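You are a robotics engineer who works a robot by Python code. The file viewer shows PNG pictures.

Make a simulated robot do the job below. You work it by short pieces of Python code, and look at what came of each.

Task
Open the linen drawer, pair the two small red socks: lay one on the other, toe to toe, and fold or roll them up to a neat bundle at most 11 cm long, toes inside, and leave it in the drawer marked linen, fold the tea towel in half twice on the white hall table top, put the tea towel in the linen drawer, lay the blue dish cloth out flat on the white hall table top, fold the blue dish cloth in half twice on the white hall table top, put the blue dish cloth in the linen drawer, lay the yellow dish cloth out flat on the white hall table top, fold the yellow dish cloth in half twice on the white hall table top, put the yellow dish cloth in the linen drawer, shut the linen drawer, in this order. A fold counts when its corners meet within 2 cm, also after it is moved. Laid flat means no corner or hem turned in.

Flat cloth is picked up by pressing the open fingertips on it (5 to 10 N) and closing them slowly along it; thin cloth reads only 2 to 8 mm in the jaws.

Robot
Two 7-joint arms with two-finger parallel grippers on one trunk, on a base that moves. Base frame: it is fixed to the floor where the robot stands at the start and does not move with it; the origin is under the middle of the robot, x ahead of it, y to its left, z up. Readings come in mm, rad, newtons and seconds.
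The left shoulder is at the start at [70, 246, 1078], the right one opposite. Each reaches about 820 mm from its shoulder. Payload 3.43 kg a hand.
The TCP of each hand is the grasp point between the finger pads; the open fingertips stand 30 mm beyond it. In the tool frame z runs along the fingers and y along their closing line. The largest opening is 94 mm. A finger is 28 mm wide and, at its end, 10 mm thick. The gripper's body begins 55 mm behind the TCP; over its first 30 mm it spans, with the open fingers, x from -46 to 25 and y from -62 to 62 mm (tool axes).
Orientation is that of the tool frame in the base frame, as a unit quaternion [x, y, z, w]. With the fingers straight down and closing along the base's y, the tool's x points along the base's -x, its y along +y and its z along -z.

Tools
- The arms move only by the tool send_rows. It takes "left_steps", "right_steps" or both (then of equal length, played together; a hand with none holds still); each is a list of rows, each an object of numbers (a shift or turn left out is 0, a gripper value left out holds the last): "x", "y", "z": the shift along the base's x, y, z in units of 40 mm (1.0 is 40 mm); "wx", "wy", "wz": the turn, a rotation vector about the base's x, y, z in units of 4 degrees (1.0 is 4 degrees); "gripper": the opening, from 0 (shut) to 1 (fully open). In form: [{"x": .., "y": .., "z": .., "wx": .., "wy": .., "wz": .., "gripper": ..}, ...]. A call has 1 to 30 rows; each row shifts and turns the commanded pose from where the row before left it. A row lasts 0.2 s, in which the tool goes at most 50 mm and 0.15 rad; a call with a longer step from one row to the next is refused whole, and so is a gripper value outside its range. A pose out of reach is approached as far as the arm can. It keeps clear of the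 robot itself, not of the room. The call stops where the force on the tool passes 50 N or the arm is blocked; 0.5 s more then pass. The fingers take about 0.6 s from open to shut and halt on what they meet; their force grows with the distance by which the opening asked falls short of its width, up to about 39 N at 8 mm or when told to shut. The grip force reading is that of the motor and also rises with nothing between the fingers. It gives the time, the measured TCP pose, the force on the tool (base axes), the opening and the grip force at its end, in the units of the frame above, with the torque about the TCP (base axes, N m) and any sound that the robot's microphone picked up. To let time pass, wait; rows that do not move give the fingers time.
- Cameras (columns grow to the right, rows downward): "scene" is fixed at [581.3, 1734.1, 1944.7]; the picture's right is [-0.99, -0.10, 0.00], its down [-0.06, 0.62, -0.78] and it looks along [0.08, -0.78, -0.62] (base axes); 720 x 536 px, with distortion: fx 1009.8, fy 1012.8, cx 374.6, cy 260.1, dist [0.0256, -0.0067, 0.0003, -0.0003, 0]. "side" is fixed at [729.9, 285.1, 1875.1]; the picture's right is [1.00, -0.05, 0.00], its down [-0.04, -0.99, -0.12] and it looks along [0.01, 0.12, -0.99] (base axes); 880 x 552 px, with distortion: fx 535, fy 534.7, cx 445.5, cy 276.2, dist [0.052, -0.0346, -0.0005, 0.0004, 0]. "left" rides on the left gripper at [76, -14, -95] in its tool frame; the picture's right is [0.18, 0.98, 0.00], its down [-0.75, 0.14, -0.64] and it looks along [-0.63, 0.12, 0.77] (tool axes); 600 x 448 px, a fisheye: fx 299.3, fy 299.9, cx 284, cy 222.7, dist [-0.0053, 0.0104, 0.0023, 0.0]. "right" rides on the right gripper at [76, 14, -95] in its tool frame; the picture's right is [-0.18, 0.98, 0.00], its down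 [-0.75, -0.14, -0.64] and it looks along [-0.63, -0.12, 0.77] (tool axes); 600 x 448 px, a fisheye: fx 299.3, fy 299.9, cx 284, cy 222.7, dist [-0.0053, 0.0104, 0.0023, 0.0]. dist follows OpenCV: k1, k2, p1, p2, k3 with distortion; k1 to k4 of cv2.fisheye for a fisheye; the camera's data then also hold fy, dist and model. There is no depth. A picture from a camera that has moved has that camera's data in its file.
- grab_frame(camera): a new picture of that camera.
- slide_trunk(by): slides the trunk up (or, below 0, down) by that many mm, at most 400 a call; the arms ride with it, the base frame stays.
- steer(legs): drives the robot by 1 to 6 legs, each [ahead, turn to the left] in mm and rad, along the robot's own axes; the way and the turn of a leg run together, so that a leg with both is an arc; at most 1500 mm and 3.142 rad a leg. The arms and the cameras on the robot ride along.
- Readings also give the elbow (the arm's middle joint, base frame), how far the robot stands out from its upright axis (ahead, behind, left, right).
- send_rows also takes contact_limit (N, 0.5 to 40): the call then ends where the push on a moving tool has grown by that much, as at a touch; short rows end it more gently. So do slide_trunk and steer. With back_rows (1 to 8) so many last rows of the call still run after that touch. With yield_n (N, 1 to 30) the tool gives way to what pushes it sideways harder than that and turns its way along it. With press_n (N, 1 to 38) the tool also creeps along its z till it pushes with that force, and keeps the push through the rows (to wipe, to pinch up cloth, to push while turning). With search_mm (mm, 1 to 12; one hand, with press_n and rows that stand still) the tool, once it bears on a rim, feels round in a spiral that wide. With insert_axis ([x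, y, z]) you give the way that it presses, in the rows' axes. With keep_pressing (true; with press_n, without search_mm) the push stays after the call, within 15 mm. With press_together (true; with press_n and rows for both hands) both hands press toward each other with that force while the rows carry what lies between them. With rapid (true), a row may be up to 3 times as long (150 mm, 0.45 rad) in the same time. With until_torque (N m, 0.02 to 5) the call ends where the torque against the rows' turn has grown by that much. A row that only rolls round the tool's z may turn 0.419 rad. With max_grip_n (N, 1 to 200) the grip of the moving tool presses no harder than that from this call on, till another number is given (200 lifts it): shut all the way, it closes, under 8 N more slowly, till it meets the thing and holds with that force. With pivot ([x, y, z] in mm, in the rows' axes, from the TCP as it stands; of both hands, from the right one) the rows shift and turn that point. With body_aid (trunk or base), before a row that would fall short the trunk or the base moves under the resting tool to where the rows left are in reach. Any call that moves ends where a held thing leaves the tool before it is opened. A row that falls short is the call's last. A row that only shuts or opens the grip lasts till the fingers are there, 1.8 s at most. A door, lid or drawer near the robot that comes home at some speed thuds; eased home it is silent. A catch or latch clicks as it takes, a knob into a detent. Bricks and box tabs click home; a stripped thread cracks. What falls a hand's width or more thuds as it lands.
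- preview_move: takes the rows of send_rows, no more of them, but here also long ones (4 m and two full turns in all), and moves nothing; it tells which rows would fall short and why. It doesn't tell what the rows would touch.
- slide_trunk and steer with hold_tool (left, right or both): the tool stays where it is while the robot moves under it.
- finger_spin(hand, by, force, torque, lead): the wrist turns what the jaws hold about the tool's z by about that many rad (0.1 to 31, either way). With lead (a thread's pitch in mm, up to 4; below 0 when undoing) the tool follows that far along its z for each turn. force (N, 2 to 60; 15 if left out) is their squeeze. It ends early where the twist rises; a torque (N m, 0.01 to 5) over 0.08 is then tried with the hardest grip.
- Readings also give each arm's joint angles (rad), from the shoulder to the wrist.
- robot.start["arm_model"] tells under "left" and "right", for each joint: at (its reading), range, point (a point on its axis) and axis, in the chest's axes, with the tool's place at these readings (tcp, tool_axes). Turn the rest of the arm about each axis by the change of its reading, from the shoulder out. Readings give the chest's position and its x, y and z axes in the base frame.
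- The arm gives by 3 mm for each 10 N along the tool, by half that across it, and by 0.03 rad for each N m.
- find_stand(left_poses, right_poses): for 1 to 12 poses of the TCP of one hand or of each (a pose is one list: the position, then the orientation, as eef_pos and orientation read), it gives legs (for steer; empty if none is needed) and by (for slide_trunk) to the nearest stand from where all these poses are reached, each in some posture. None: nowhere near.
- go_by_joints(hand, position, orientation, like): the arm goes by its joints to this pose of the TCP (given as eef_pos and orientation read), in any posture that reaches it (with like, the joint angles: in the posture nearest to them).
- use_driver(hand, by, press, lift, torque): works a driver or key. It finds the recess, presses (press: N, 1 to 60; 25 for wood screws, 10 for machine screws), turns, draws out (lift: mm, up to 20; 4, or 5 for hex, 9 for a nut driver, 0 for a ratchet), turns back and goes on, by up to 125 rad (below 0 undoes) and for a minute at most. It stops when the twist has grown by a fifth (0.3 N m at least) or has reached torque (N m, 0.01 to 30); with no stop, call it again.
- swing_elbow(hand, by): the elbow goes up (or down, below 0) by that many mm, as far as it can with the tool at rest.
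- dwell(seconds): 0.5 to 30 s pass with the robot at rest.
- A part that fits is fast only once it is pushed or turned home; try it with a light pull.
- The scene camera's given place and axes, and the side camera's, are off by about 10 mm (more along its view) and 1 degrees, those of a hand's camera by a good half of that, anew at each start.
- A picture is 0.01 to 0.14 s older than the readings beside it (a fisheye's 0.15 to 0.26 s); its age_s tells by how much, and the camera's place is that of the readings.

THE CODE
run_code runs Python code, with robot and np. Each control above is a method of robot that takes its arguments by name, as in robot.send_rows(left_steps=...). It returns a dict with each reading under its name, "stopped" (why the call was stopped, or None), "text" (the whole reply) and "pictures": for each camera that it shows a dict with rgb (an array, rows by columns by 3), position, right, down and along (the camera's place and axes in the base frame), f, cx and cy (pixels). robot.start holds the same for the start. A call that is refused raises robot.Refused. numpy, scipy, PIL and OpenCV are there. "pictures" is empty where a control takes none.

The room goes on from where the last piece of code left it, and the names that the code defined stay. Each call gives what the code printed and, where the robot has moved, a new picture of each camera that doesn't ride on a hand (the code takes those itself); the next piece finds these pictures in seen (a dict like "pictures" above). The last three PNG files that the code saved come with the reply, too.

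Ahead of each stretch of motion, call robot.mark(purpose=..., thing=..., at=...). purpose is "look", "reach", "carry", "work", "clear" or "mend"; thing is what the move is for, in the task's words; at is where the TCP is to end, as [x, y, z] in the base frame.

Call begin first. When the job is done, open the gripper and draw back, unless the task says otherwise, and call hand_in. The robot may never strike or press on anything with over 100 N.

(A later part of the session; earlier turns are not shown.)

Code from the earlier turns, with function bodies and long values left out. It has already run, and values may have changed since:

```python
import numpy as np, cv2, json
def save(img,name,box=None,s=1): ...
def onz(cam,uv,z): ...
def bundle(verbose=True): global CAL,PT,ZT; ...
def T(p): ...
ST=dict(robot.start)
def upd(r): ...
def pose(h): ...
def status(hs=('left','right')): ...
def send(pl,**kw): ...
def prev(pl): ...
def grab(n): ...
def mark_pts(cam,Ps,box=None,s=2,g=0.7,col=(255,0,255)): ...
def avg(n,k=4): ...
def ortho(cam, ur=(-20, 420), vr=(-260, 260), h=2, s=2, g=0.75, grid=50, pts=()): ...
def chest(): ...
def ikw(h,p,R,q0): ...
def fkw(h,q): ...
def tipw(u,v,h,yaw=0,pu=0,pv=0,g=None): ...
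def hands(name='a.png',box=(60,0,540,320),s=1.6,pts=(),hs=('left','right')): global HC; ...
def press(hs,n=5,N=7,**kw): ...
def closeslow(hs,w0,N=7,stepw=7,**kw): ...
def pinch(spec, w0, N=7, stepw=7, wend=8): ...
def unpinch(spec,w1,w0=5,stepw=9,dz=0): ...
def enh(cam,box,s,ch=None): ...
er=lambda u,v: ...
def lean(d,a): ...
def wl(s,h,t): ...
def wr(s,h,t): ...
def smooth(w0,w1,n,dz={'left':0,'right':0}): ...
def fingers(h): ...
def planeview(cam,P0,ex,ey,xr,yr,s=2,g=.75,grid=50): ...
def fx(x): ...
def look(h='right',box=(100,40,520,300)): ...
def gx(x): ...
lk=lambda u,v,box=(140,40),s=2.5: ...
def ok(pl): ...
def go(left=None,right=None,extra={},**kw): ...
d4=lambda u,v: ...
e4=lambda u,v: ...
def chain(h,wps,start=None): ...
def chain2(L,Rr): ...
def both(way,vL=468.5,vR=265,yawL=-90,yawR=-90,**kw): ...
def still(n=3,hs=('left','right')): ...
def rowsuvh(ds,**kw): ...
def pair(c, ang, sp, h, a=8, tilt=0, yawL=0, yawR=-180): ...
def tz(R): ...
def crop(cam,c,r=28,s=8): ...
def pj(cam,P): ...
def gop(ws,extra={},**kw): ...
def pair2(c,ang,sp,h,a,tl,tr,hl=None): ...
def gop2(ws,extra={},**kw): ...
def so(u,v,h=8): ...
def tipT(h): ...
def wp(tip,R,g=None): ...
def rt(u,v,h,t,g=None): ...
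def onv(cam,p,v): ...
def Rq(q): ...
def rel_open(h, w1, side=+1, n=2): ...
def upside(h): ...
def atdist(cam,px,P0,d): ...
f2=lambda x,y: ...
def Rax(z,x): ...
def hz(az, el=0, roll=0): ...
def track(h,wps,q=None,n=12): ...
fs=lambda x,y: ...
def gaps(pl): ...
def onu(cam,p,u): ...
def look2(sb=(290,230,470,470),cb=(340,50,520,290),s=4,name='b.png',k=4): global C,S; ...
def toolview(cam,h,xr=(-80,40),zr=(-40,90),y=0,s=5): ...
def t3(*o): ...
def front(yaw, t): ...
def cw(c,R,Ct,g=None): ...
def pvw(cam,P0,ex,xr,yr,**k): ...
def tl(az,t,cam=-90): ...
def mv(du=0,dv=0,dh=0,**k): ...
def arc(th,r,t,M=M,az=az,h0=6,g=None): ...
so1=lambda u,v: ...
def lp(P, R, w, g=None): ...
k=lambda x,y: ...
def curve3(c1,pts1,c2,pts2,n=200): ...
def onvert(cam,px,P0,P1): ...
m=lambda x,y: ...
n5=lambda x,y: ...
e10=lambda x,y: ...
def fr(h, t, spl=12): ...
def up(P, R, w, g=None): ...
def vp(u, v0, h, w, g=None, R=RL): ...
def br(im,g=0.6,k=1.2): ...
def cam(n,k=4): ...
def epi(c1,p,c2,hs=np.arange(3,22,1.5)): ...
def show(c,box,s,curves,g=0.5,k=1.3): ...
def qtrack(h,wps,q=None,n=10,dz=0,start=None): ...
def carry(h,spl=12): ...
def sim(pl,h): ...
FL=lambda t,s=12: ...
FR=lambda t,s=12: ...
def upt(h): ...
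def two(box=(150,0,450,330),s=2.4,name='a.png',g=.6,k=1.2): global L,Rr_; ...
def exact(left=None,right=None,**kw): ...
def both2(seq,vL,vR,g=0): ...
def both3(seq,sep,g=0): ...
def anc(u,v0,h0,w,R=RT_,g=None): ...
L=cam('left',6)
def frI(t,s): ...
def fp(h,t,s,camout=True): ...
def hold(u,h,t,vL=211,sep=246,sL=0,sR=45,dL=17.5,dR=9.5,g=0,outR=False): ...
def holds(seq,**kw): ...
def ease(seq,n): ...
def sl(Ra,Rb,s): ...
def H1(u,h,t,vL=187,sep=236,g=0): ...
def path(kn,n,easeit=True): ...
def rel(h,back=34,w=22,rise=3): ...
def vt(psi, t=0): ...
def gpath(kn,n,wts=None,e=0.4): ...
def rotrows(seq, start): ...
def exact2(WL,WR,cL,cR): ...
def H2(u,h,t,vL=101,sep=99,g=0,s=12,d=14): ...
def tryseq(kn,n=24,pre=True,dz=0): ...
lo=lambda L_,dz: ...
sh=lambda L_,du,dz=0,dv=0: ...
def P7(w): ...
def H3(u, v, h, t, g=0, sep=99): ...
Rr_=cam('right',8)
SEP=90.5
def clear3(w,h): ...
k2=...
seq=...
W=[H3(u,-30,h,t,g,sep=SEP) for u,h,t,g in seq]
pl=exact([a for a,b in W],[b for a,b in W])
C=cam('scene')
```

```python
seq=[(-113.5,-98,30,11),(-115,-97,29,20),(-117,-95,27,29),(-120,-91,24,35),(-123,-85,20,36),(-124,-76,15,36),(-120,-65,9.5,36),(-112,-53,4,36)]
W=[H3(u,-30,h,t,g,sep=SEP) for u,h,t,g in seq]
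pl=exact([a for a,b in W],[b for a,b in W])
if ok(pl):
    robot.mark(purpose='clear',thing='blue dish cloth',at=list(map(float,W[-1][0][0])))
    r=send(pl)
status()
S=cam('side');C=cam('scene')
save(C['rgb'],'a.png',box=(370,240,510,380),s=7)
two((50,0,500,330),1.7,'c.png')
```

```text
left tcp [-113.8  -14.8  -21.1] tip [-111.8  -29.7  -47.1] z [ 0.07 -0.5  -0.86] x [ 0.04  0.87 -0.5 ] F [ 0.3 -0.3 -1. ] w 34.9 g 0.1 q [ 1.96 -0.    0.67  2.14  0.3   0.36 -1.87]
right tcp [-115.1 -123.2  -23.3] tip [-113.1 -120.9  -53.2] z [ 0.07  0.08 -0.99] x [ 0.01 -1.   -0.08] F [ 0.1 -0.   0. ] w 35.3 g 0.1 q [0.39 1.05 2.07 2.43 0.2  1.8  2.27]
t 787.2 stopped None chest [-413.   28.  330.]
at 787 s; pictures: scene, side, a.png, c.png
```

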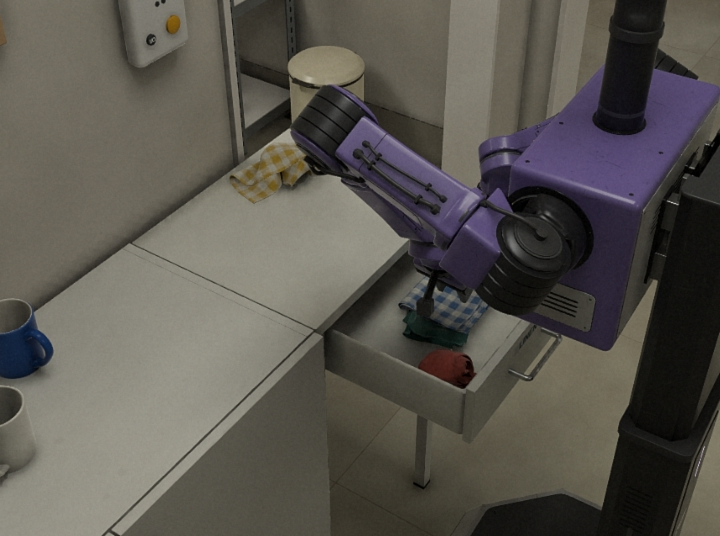

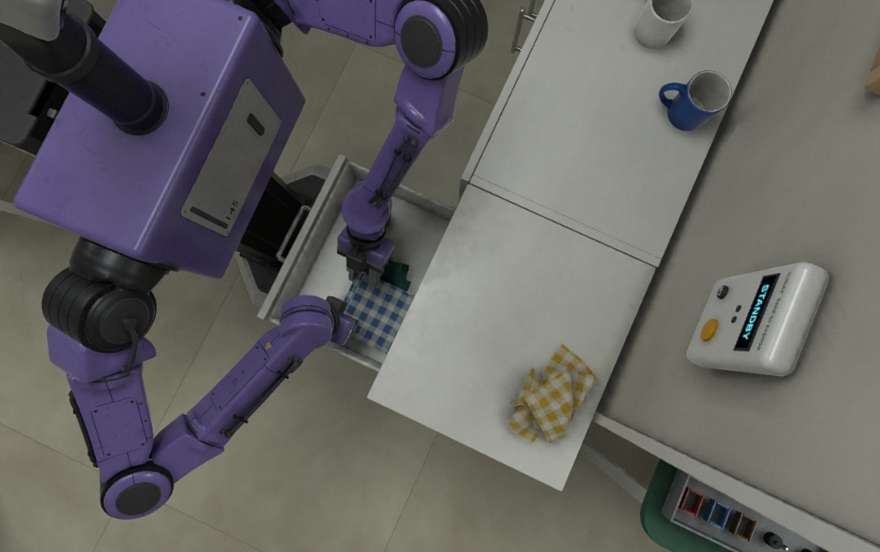

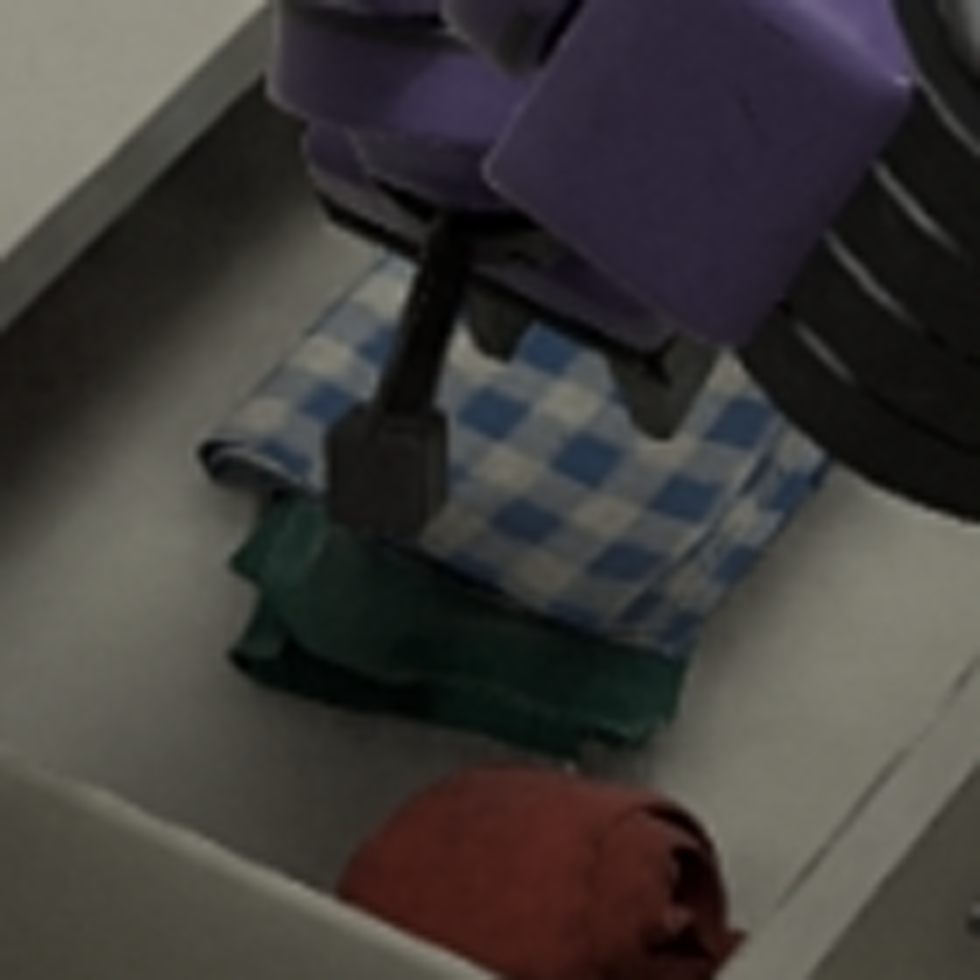

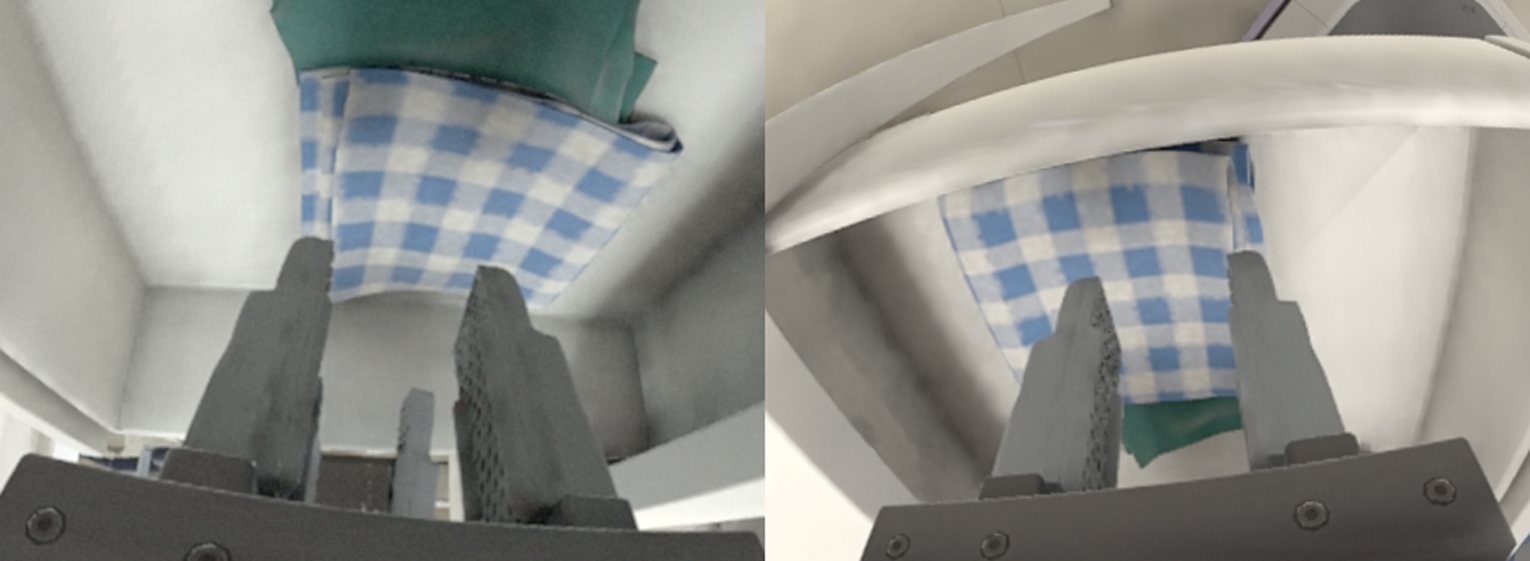

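```python
L=cam('left',10);Rr_=cam('right',10);C=cam('scene',10);S=cam('side',10)
save(br(L['rgb'],.6,1.3),'a.png',box=(205,10,305,110),s=10)
save(ortho(L,(-190,20),(-180,60),-116,4.5,g=.6,grid=10),'b.png')
save(br(C['rgb'],.6,1.5),'c.png',box=(440,305,490,355),s=20)
```

```text
at 787 s; pictures: a.png, b.png, c.png
```

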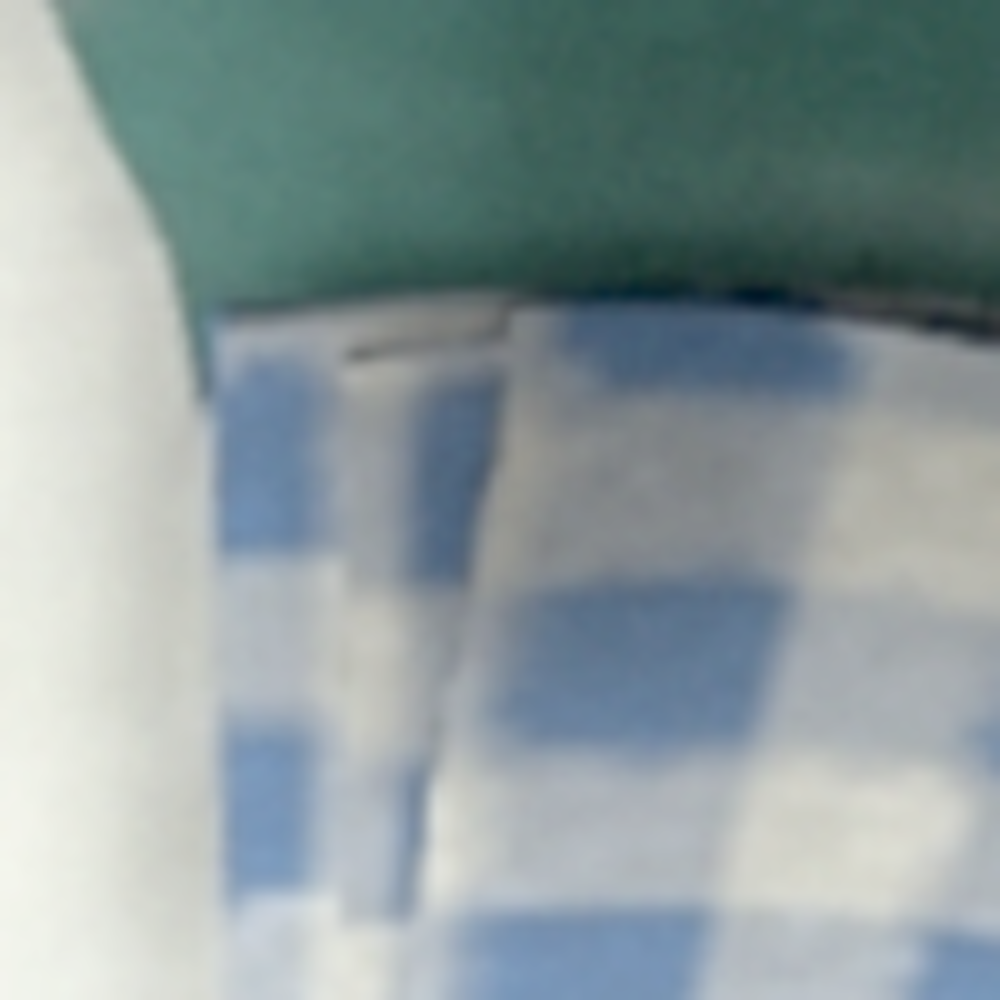

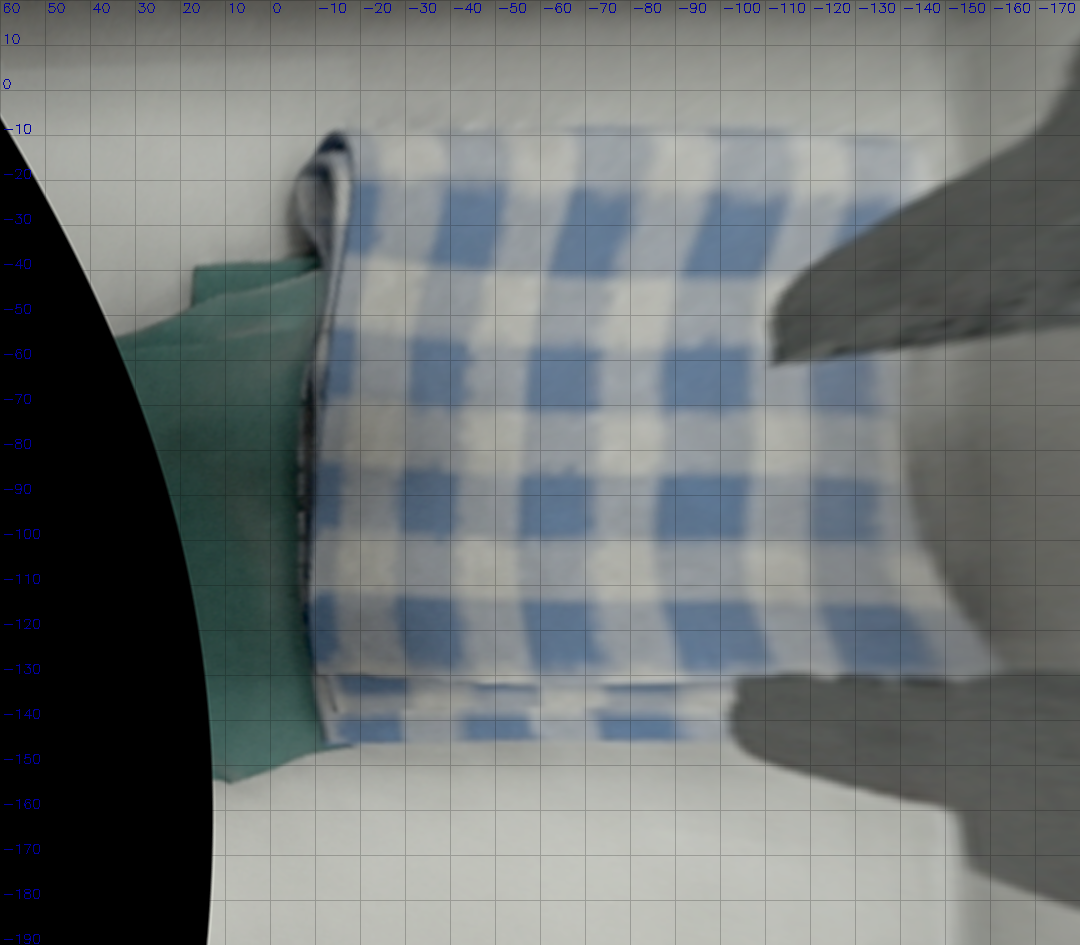

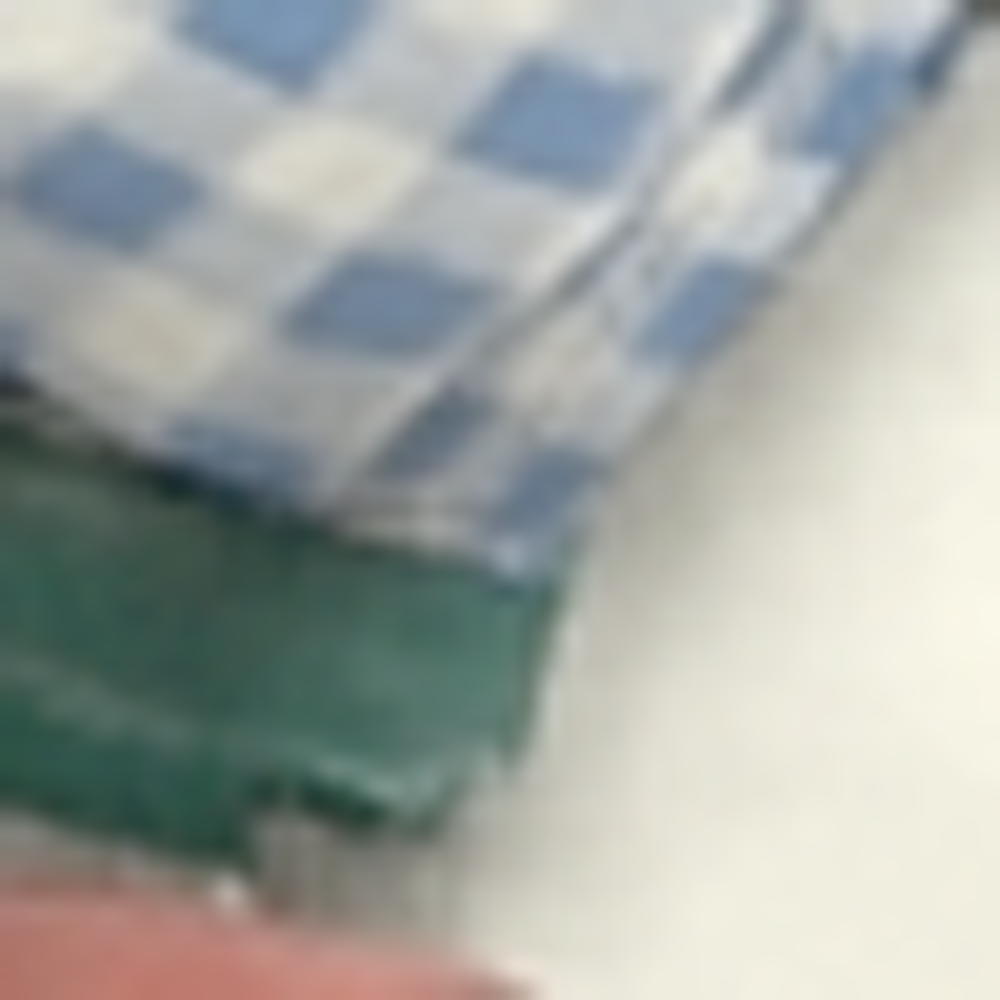

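```python
D_,r1=t3((L,(255.8,40.5)),(C,(456.2,329.8)));B_,r2=t3((L,(225.7,41.5)),(C,(465.5,333.8)))
print(D_,r1,B_,r2,np.linalg.norm(D_-B_))
save(br(S['rgb'],.6,1.3),'a.png',box=(335,255,425,355),s=10)
save(br(Rr_['rgb'],.6,1.2),'b.png',box=(270,60,370,160),s=10)
```

```text
[-129.7  -12.3 -118.9] [0.3 0.3] [-146.2  -17.4 -123.5] [0.7 0.7] 17.87232497466404
at 787 s; pictures: a.png, b.png
```

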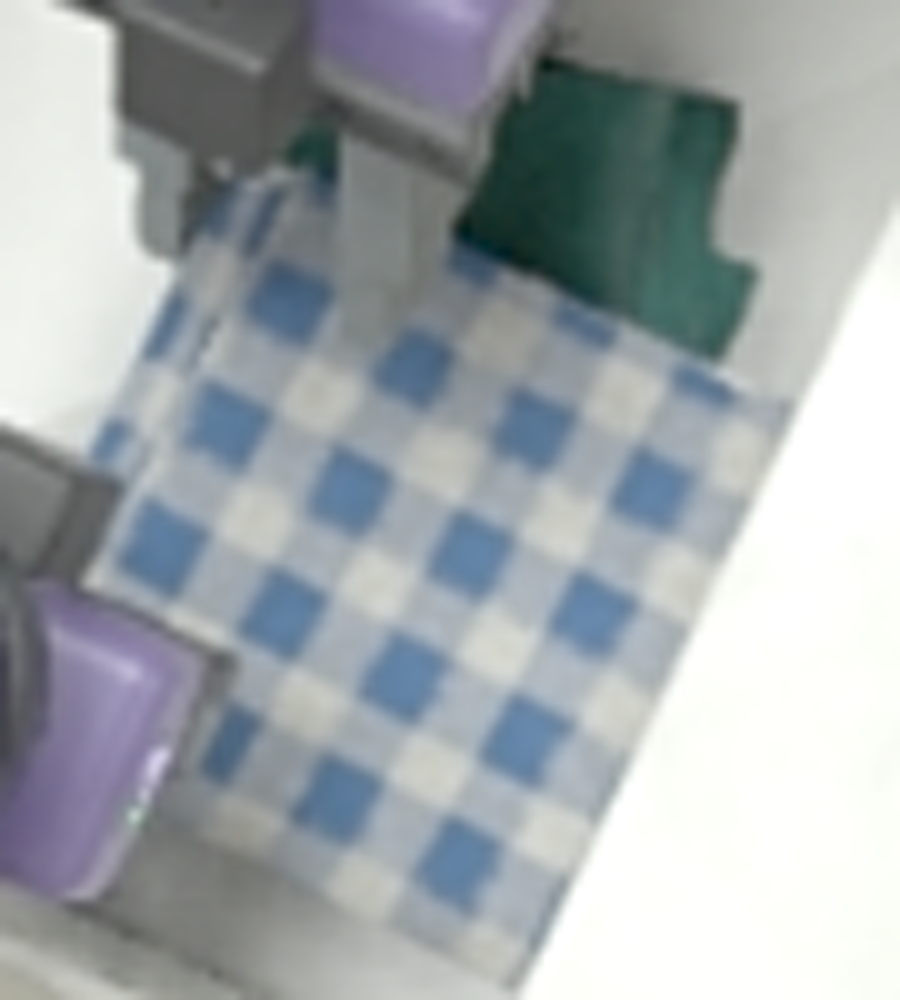

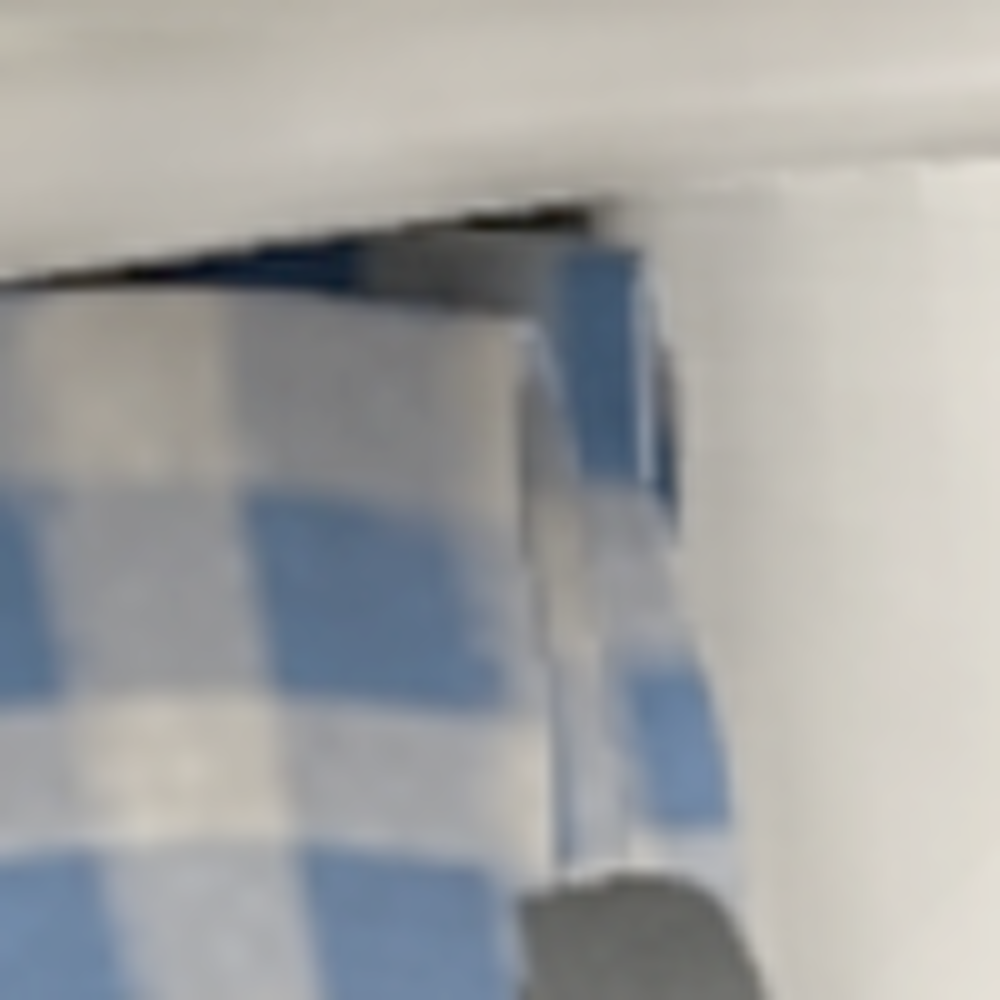

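```python
save(ortho(S,(230,400),(-200,40),12,5,g=.7,grid=20),'a.png')
save(br(C['rgb'],.7,1.3),'b.png',box=(220,130,335,215),s=10)
```

```text
at 787 s; pictures: a.png, b.png
```

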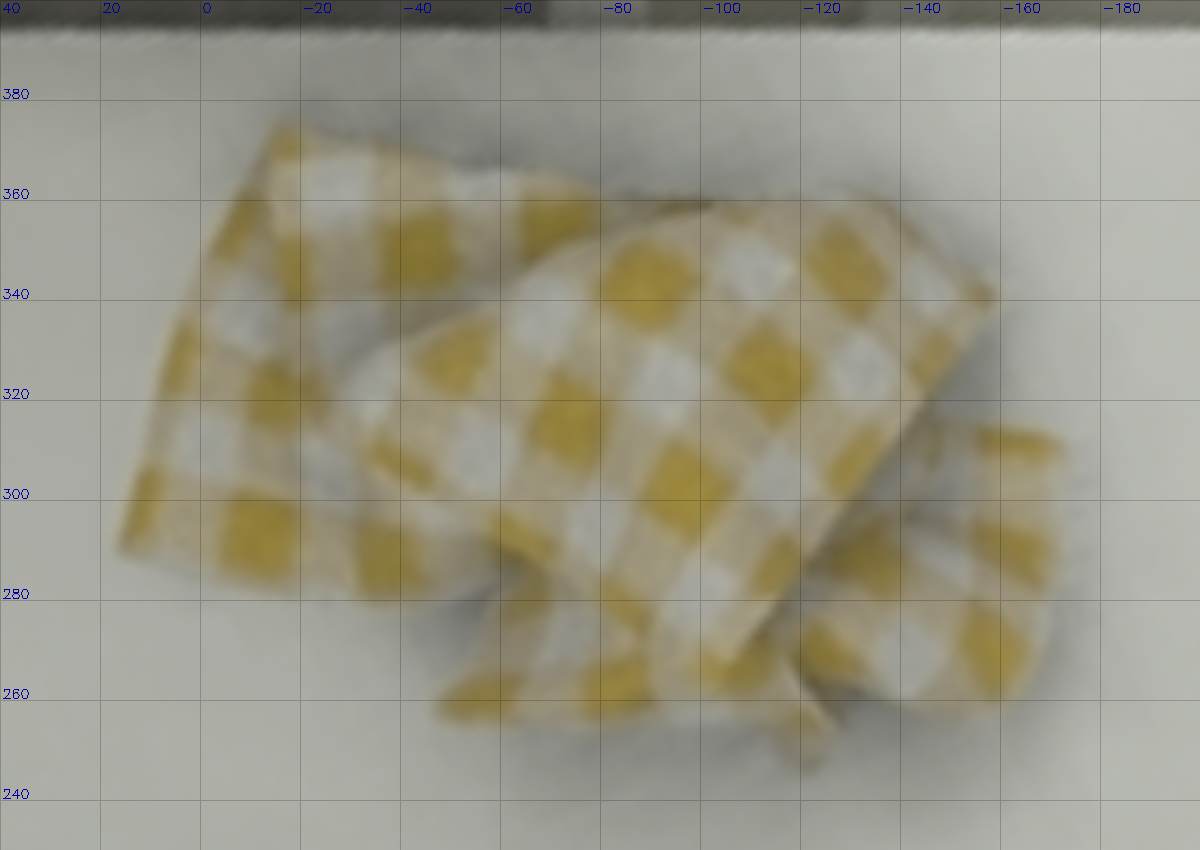

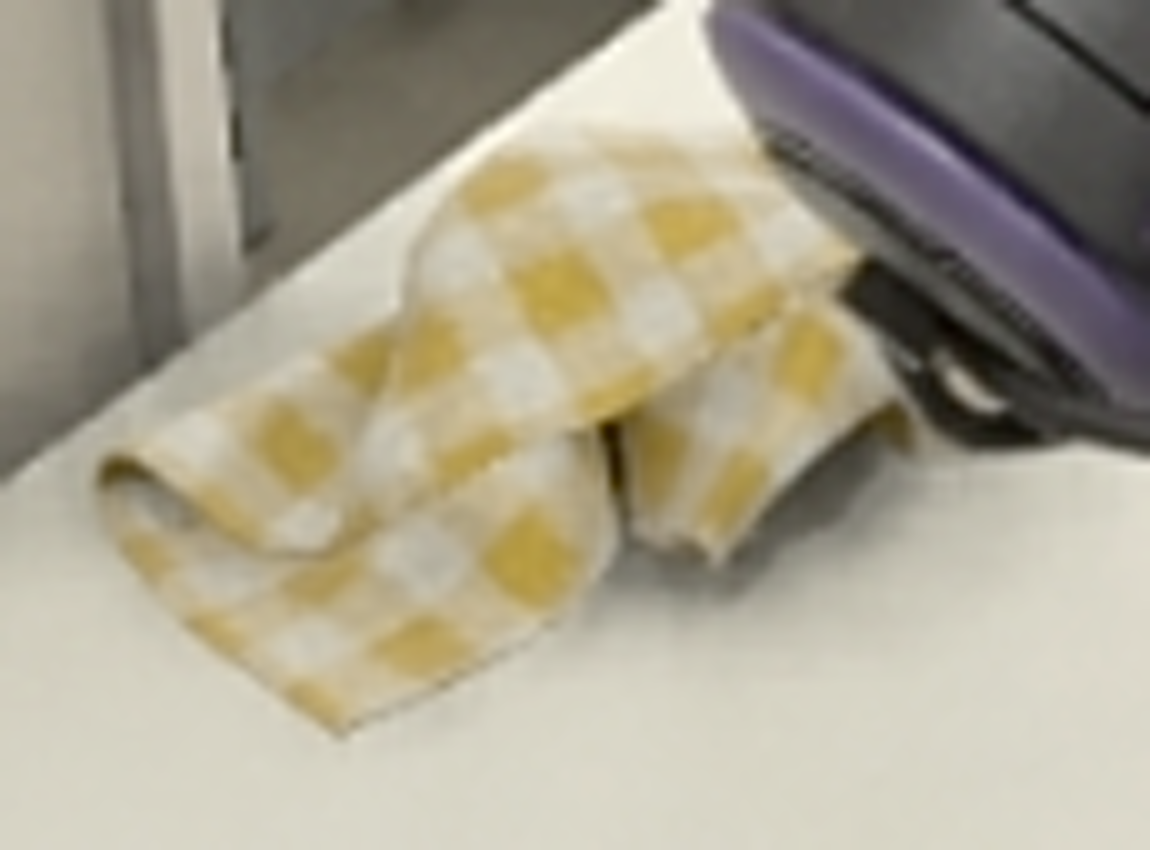

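```python
kL=[(-111.8,-29.7,-47,4,30,35),(-92,-18,10,1,22,35),(-40,5,62,0,10,33),(70,28,85,8,4,30),(190,30,76,26,7,30),(255,22,45,35,10,30)]
kR=[(-113,-121,-53,4,4,35),(-92,-121,5,0,4,35),(-40,-121,58,0,5,33),(60,-121,80,10,6,30),(150,-121,72,27,8,30),(205,-121,45,35,10,30)]
n=24
sL_=gpath(kL,n,(1,1,1,2.6,2.6,0));sR_=gpath(kR,n,(1,1,1,2.6,2.6,0))
WR=[wp(s[:3],fp('right',s[3],s[4]),s[5]) for s in sR_];WL=[wp(s[:3],fp('left',s[3],s[4]),s[5]) for s in sL_]
pl=exact(WL,WR);print(ok(pl));print(gaps(pl))
later=[wp((270,150,25),fp('left',35,5)),wp((120,187,25),fp('left',35,0)),wp((0,187,25),fp('left',35,0))]+[H1(*s)[0] for s in [(-45,10,76),(-20,8,76),(-14,30,62),(20,75,42),(40,135,22),(100,230,15),(285,285,25),(149,195,25),(49,91,33),(16,44,47),(3,21,68)]]
print(chain('left',WL[2::3]+later))
```

```text
True
[ 97.  99. 101. 104. 107. 111. 115. 119. 124. 129. 134. 138. 140. 141. 142. 143. 144. 145. 145. 145. 144. 142. 141. 139.]
left hand would fall short: row 10, 16, 17, 18, 19, 20 (row 10: the arm would meet the robot's body; short by 96.0 mm and 0.07 rad; another posture of the arm reaches the last pose; with body_aid the robot looks for a place from which the rows are in reach)
at 787 s; pictures: scene, side
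```

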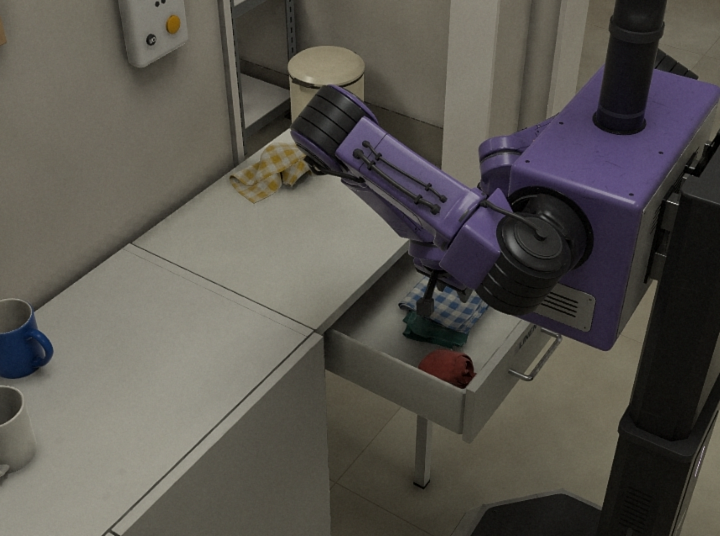

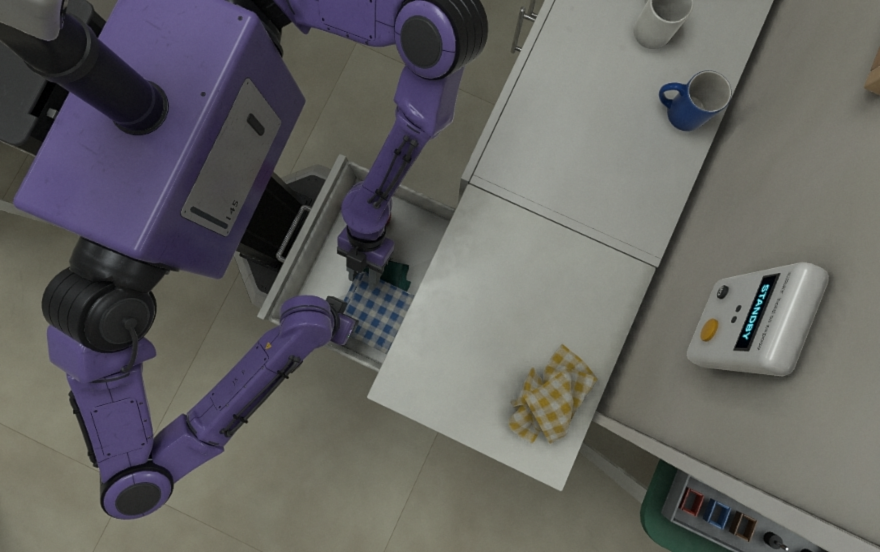

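```python
robot.mark(purpose='reach',thing='yellow dish cloth',at=list(map(float,WL[-1][0])))
r=send(pl);status()
S=cam('side',8);C=cam('scene',8);L=cam('left',8);Rr_=cam('right',8)
save(br(L['rgb'],.7,1.1),'a.png',box=(220,40,520,300),s=4)
save(br(Rr_['rgb'],.7,1.1),'b.png',box=(60,40,360,300),s=4)
save(br(S['rgb'],.6,1.3),'c.png',box=(330,190,440,360),s=6)
```

```text
left tcp [238.2  27.8  68.8] tip [254.9  22.5  44.4] z [ 0.56 -0.18 -0.81] x [ 0.1   0.98 -0.14] F [-0.  -0.6 -0.1] w 32.0 g 0.0 q [ 2.08 -0.35  0.29  1.26 -0.59 -0.24 -0.6 ]
right tcp [ 188.9 -125.4   69. ] tip [ 205.9 -120.3   44.8] z [ 0.57  0.17 -0.81] x [ 0.1  -0.99 -0.14] F [-0.7 -0.9  1.4] w 29.2 g 0.1 q [0.81 0.78 2.19 1.82 0.32 1.41 2.03]
t 793.7 stopped None chest [-413.   28.  328.]
at 794 s; pictures: scene, side, a.png, b.png, c.png
```

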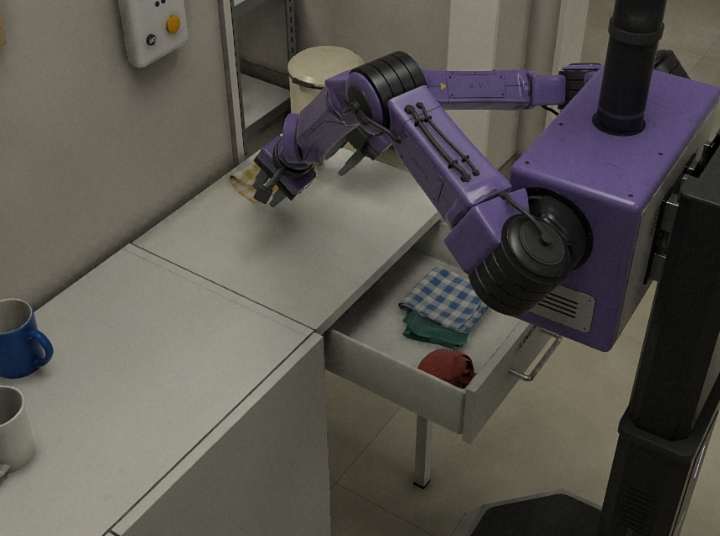

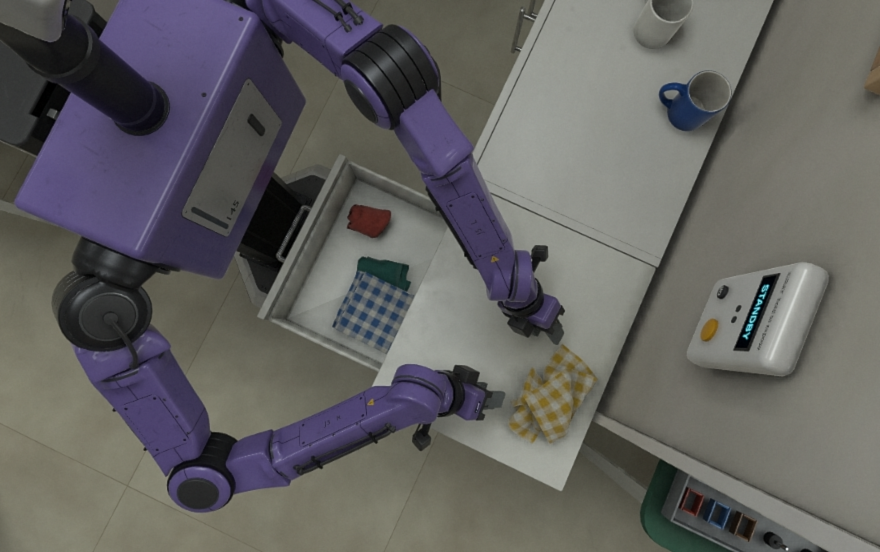

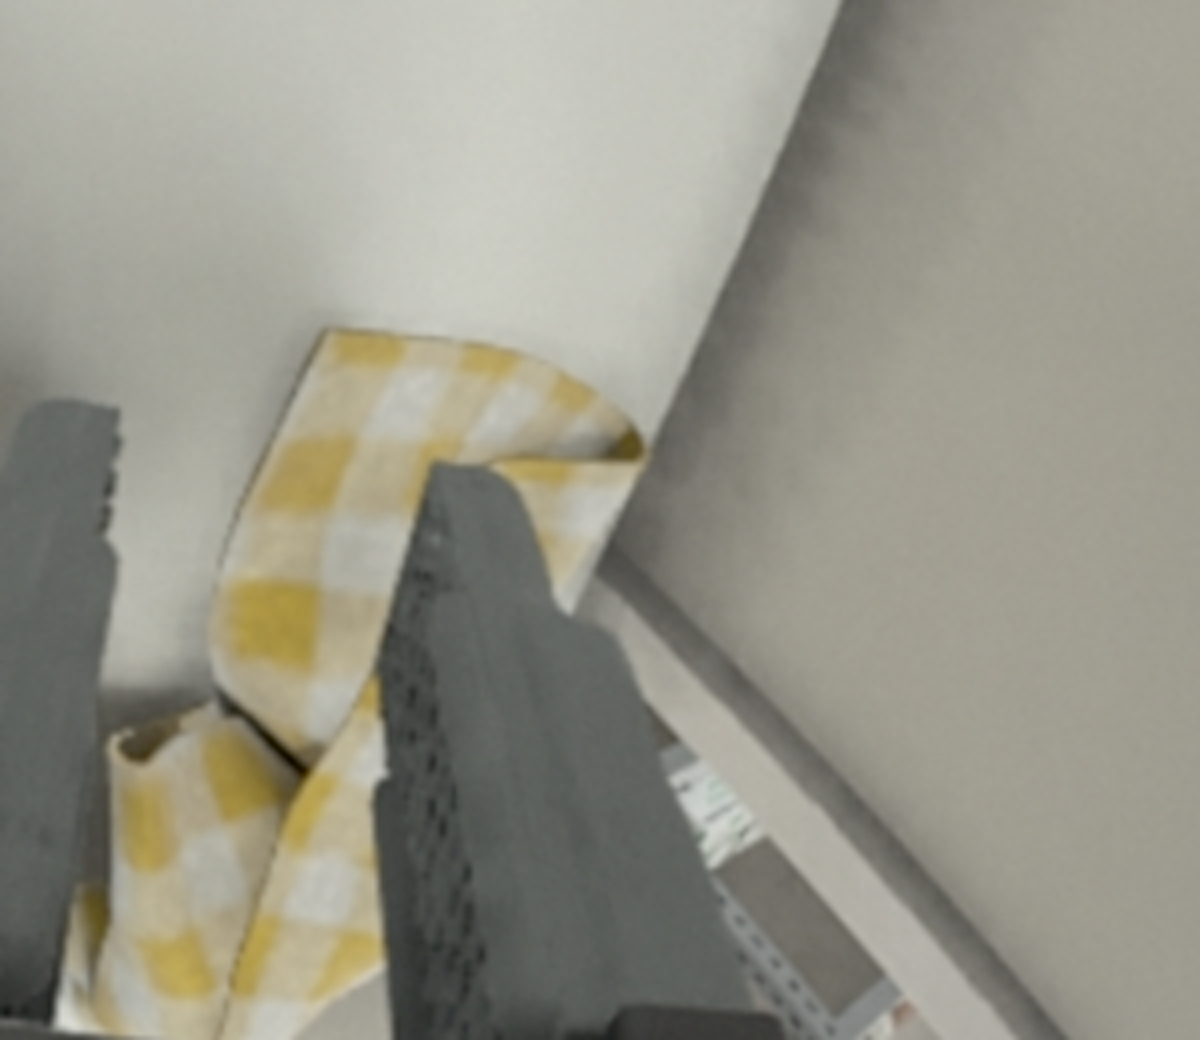

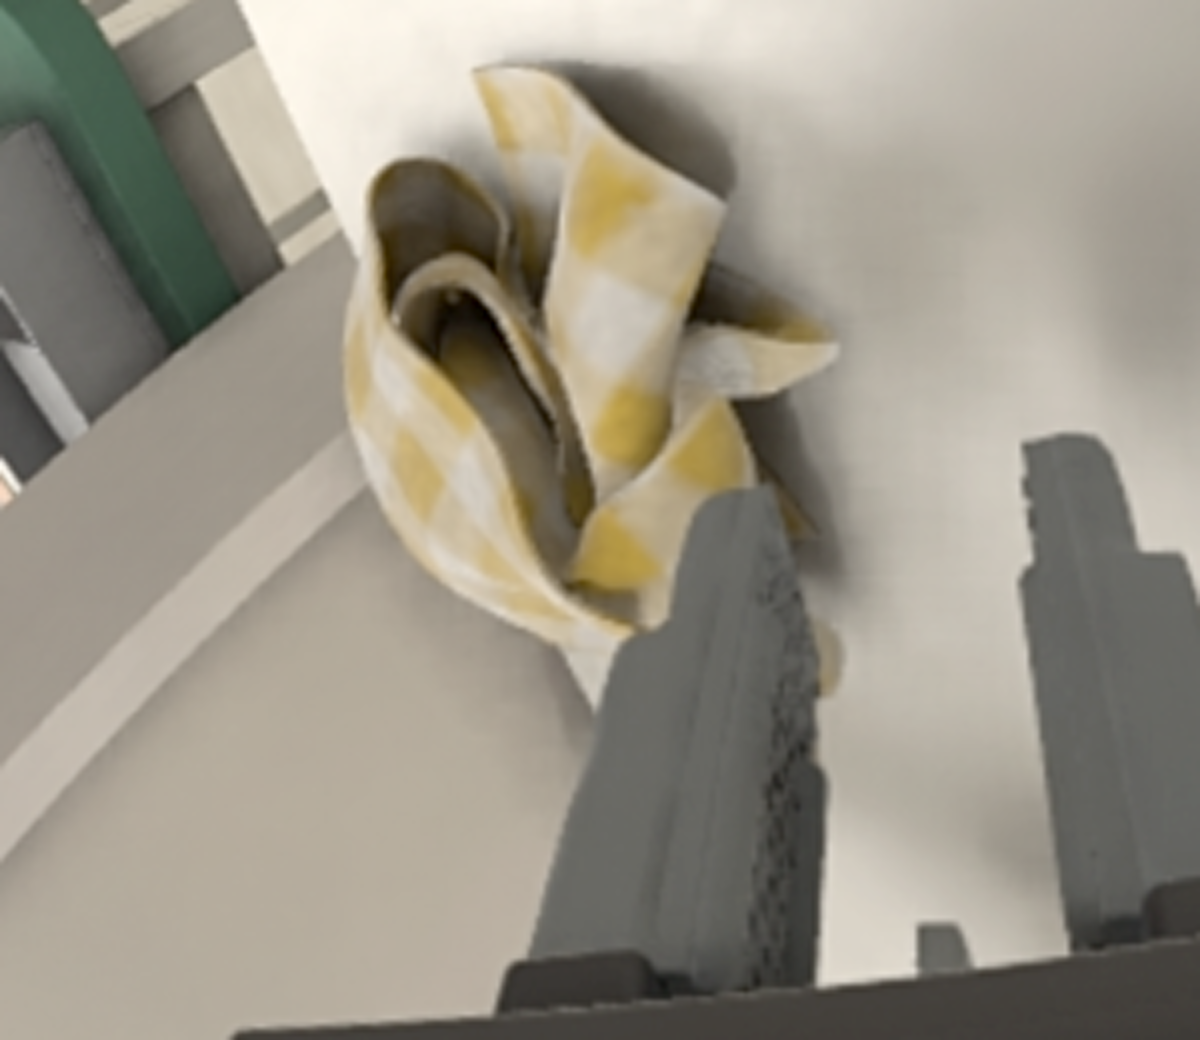

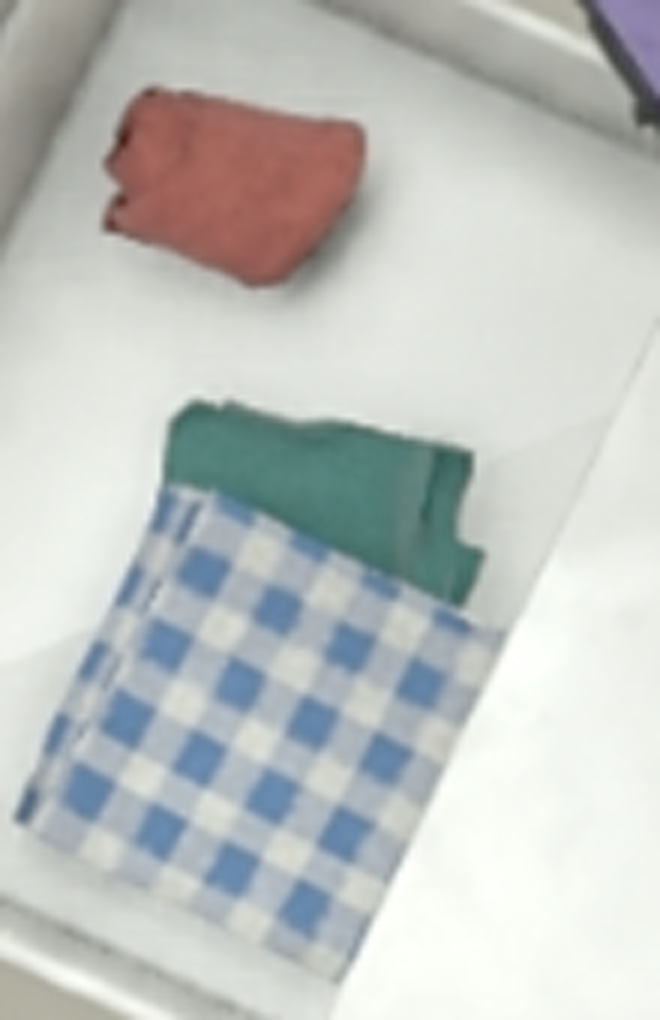

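```python
K1=T(np.array(onz(L,(220+328/4-.5,40+328/4-.5),ZT+3.5)));print(K1.round(1))
for p in [(470,340),(255,480),(222,560)]: print(T(np.array(onz(L,(220+p[0]/4-.5,40+p[1]/4-.5),ZT+3.5))).round(1))
def dragchain(end,spl=(10,0),t=(35,35),n=14):
    a=np.array([K1[0]+24,K1[1]-17]);b=np.array(end,float)
    return [lp((*(a+(b-a)*s),10.5),fp('left',t[0]+(t[1]-t[0])*s,spl[0]+(spl[1]-spl[0])*s),30) for s in np.linspace(0,1,n)]
lift=[H1(*s)[0] for s in [(-45,10,76),(-20,8,76),(-14,30,62),(20,75,42),(40,135,22),(100,230,15),(285,285,25),(149,195,25),(49,91,33),(16,44,47),(3,21,68)]]
for end in ((15,187),(15,120)):
    print(end,chain('left',dragchain(end)+lift))
print(T(np.array(ST['left_elbow'])))
```

```text
[294.6  18.1   3.5]
[326.1  10.8   3.5]
[287.   -9.3   3.5]
[283.6 -25.6   3.5]
(15, 187) every row is in reach
(15, 120) every row is in reach
[-100.23  179.4   436.07]
at 794 s; pictures: scene, side
```

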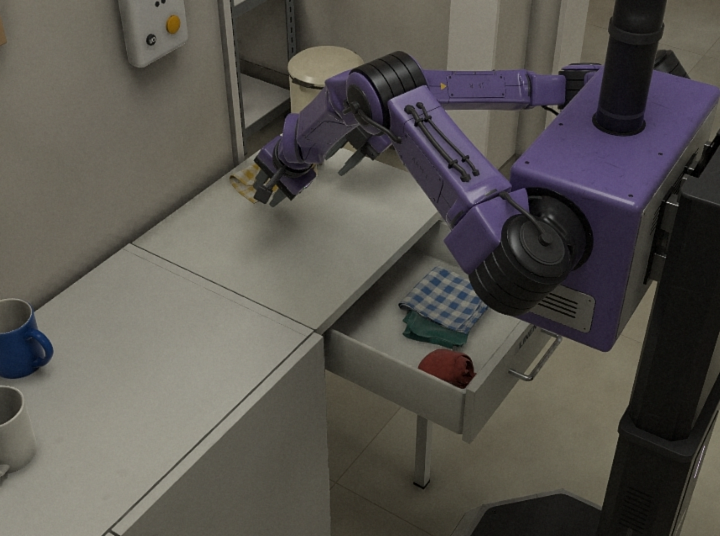

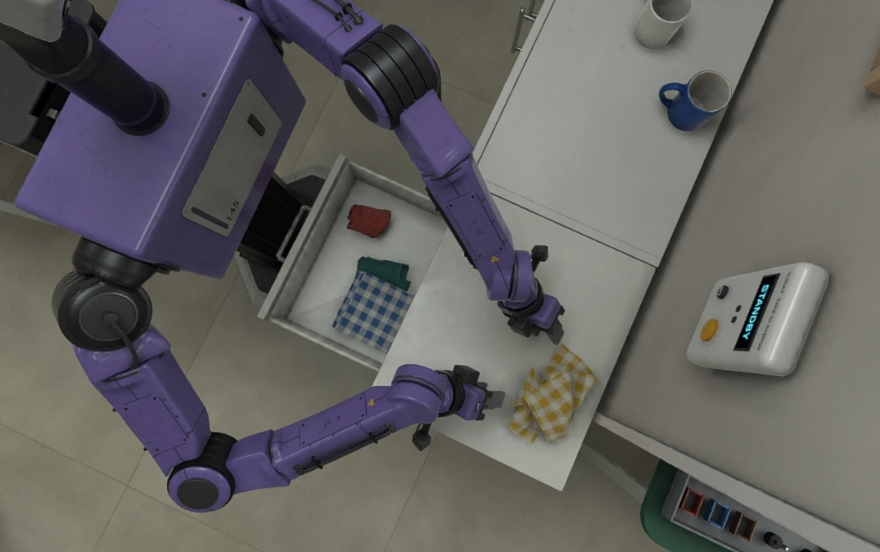

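```python
l0=upt('left')[1];print(l0)
R_a=pose('left')[1];R_b=front(-14,35)
kn=[(*l0,0),(285,8,36,0.6),(318,-2,26,1),(324,-4,12.5,1)]
seq=gpath(kn,9,(1,1,1,0))
WL=[lp(s[:3],sl(R_a,R_b,min(1,max(0,s[3]))),30) for s in seq]
seq=gpath([(206,-120,45),(175,-135,85),(110,-150,100)],9)
WR=[wp(s,fp('right',35,10),30) for s in seq]
pl=exact(WL,WR);print(gaps(pl))
if ok(pl):
    robot.mark(purpose='reach',thing='yellow dish cloth',at=list(map(float,WL[-1][0])))
    r=send(pl)
    r=upd(robot.send_rows(left_steps=[{}]*3,press_n=4,insert_axis=[0,0,-1]))
status();print(upt('left')[1])
two((100,0,500,330),1.9,'c.png')
```

```text
[241.76  22.56  35.36]
[141. 146. 156. 169. 186. 206. 226. 243. 256.]
9 rows: left hand would fall short: row 9 (row 9: joint 2 at its end (1 is at the shoulder); short by 9.0 mm and 0.0 rad; the last pose is in reach with the trunk moved by -50.0 mm; with body_aid the robot looks for a place from which the rows are in reach)
left tcp [238.2  27.8  68.8] tip [254.9  22.5  44.4] z [ 0.56 -0.18 -0.81] x [ 0.1   0.98 -0.14] F [-0.  -0.6 -0.1] w 32.0 g 0.0 q [ 2.08 -0.35  0.29  1.26 -0.59 -0.24 -0.6 ]
right tcp [ 188.9 -125.4   69. ] tip [ 205.9 -120.3   44.8] z [ 0.57  0.17 -0.81] x [ 0.1  -0.99 -0.14] F [-0.7 -0.9  1.4] w 29.2 g 0.1 q [0.81 0.78 2.19 1.82 0.32 1.41 2.03]
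t 793.7 stopped None chest [-413.   28.  328.]
[241.76  22.56  35.36]
at 794 s; pictures: scene, side, c.png
```

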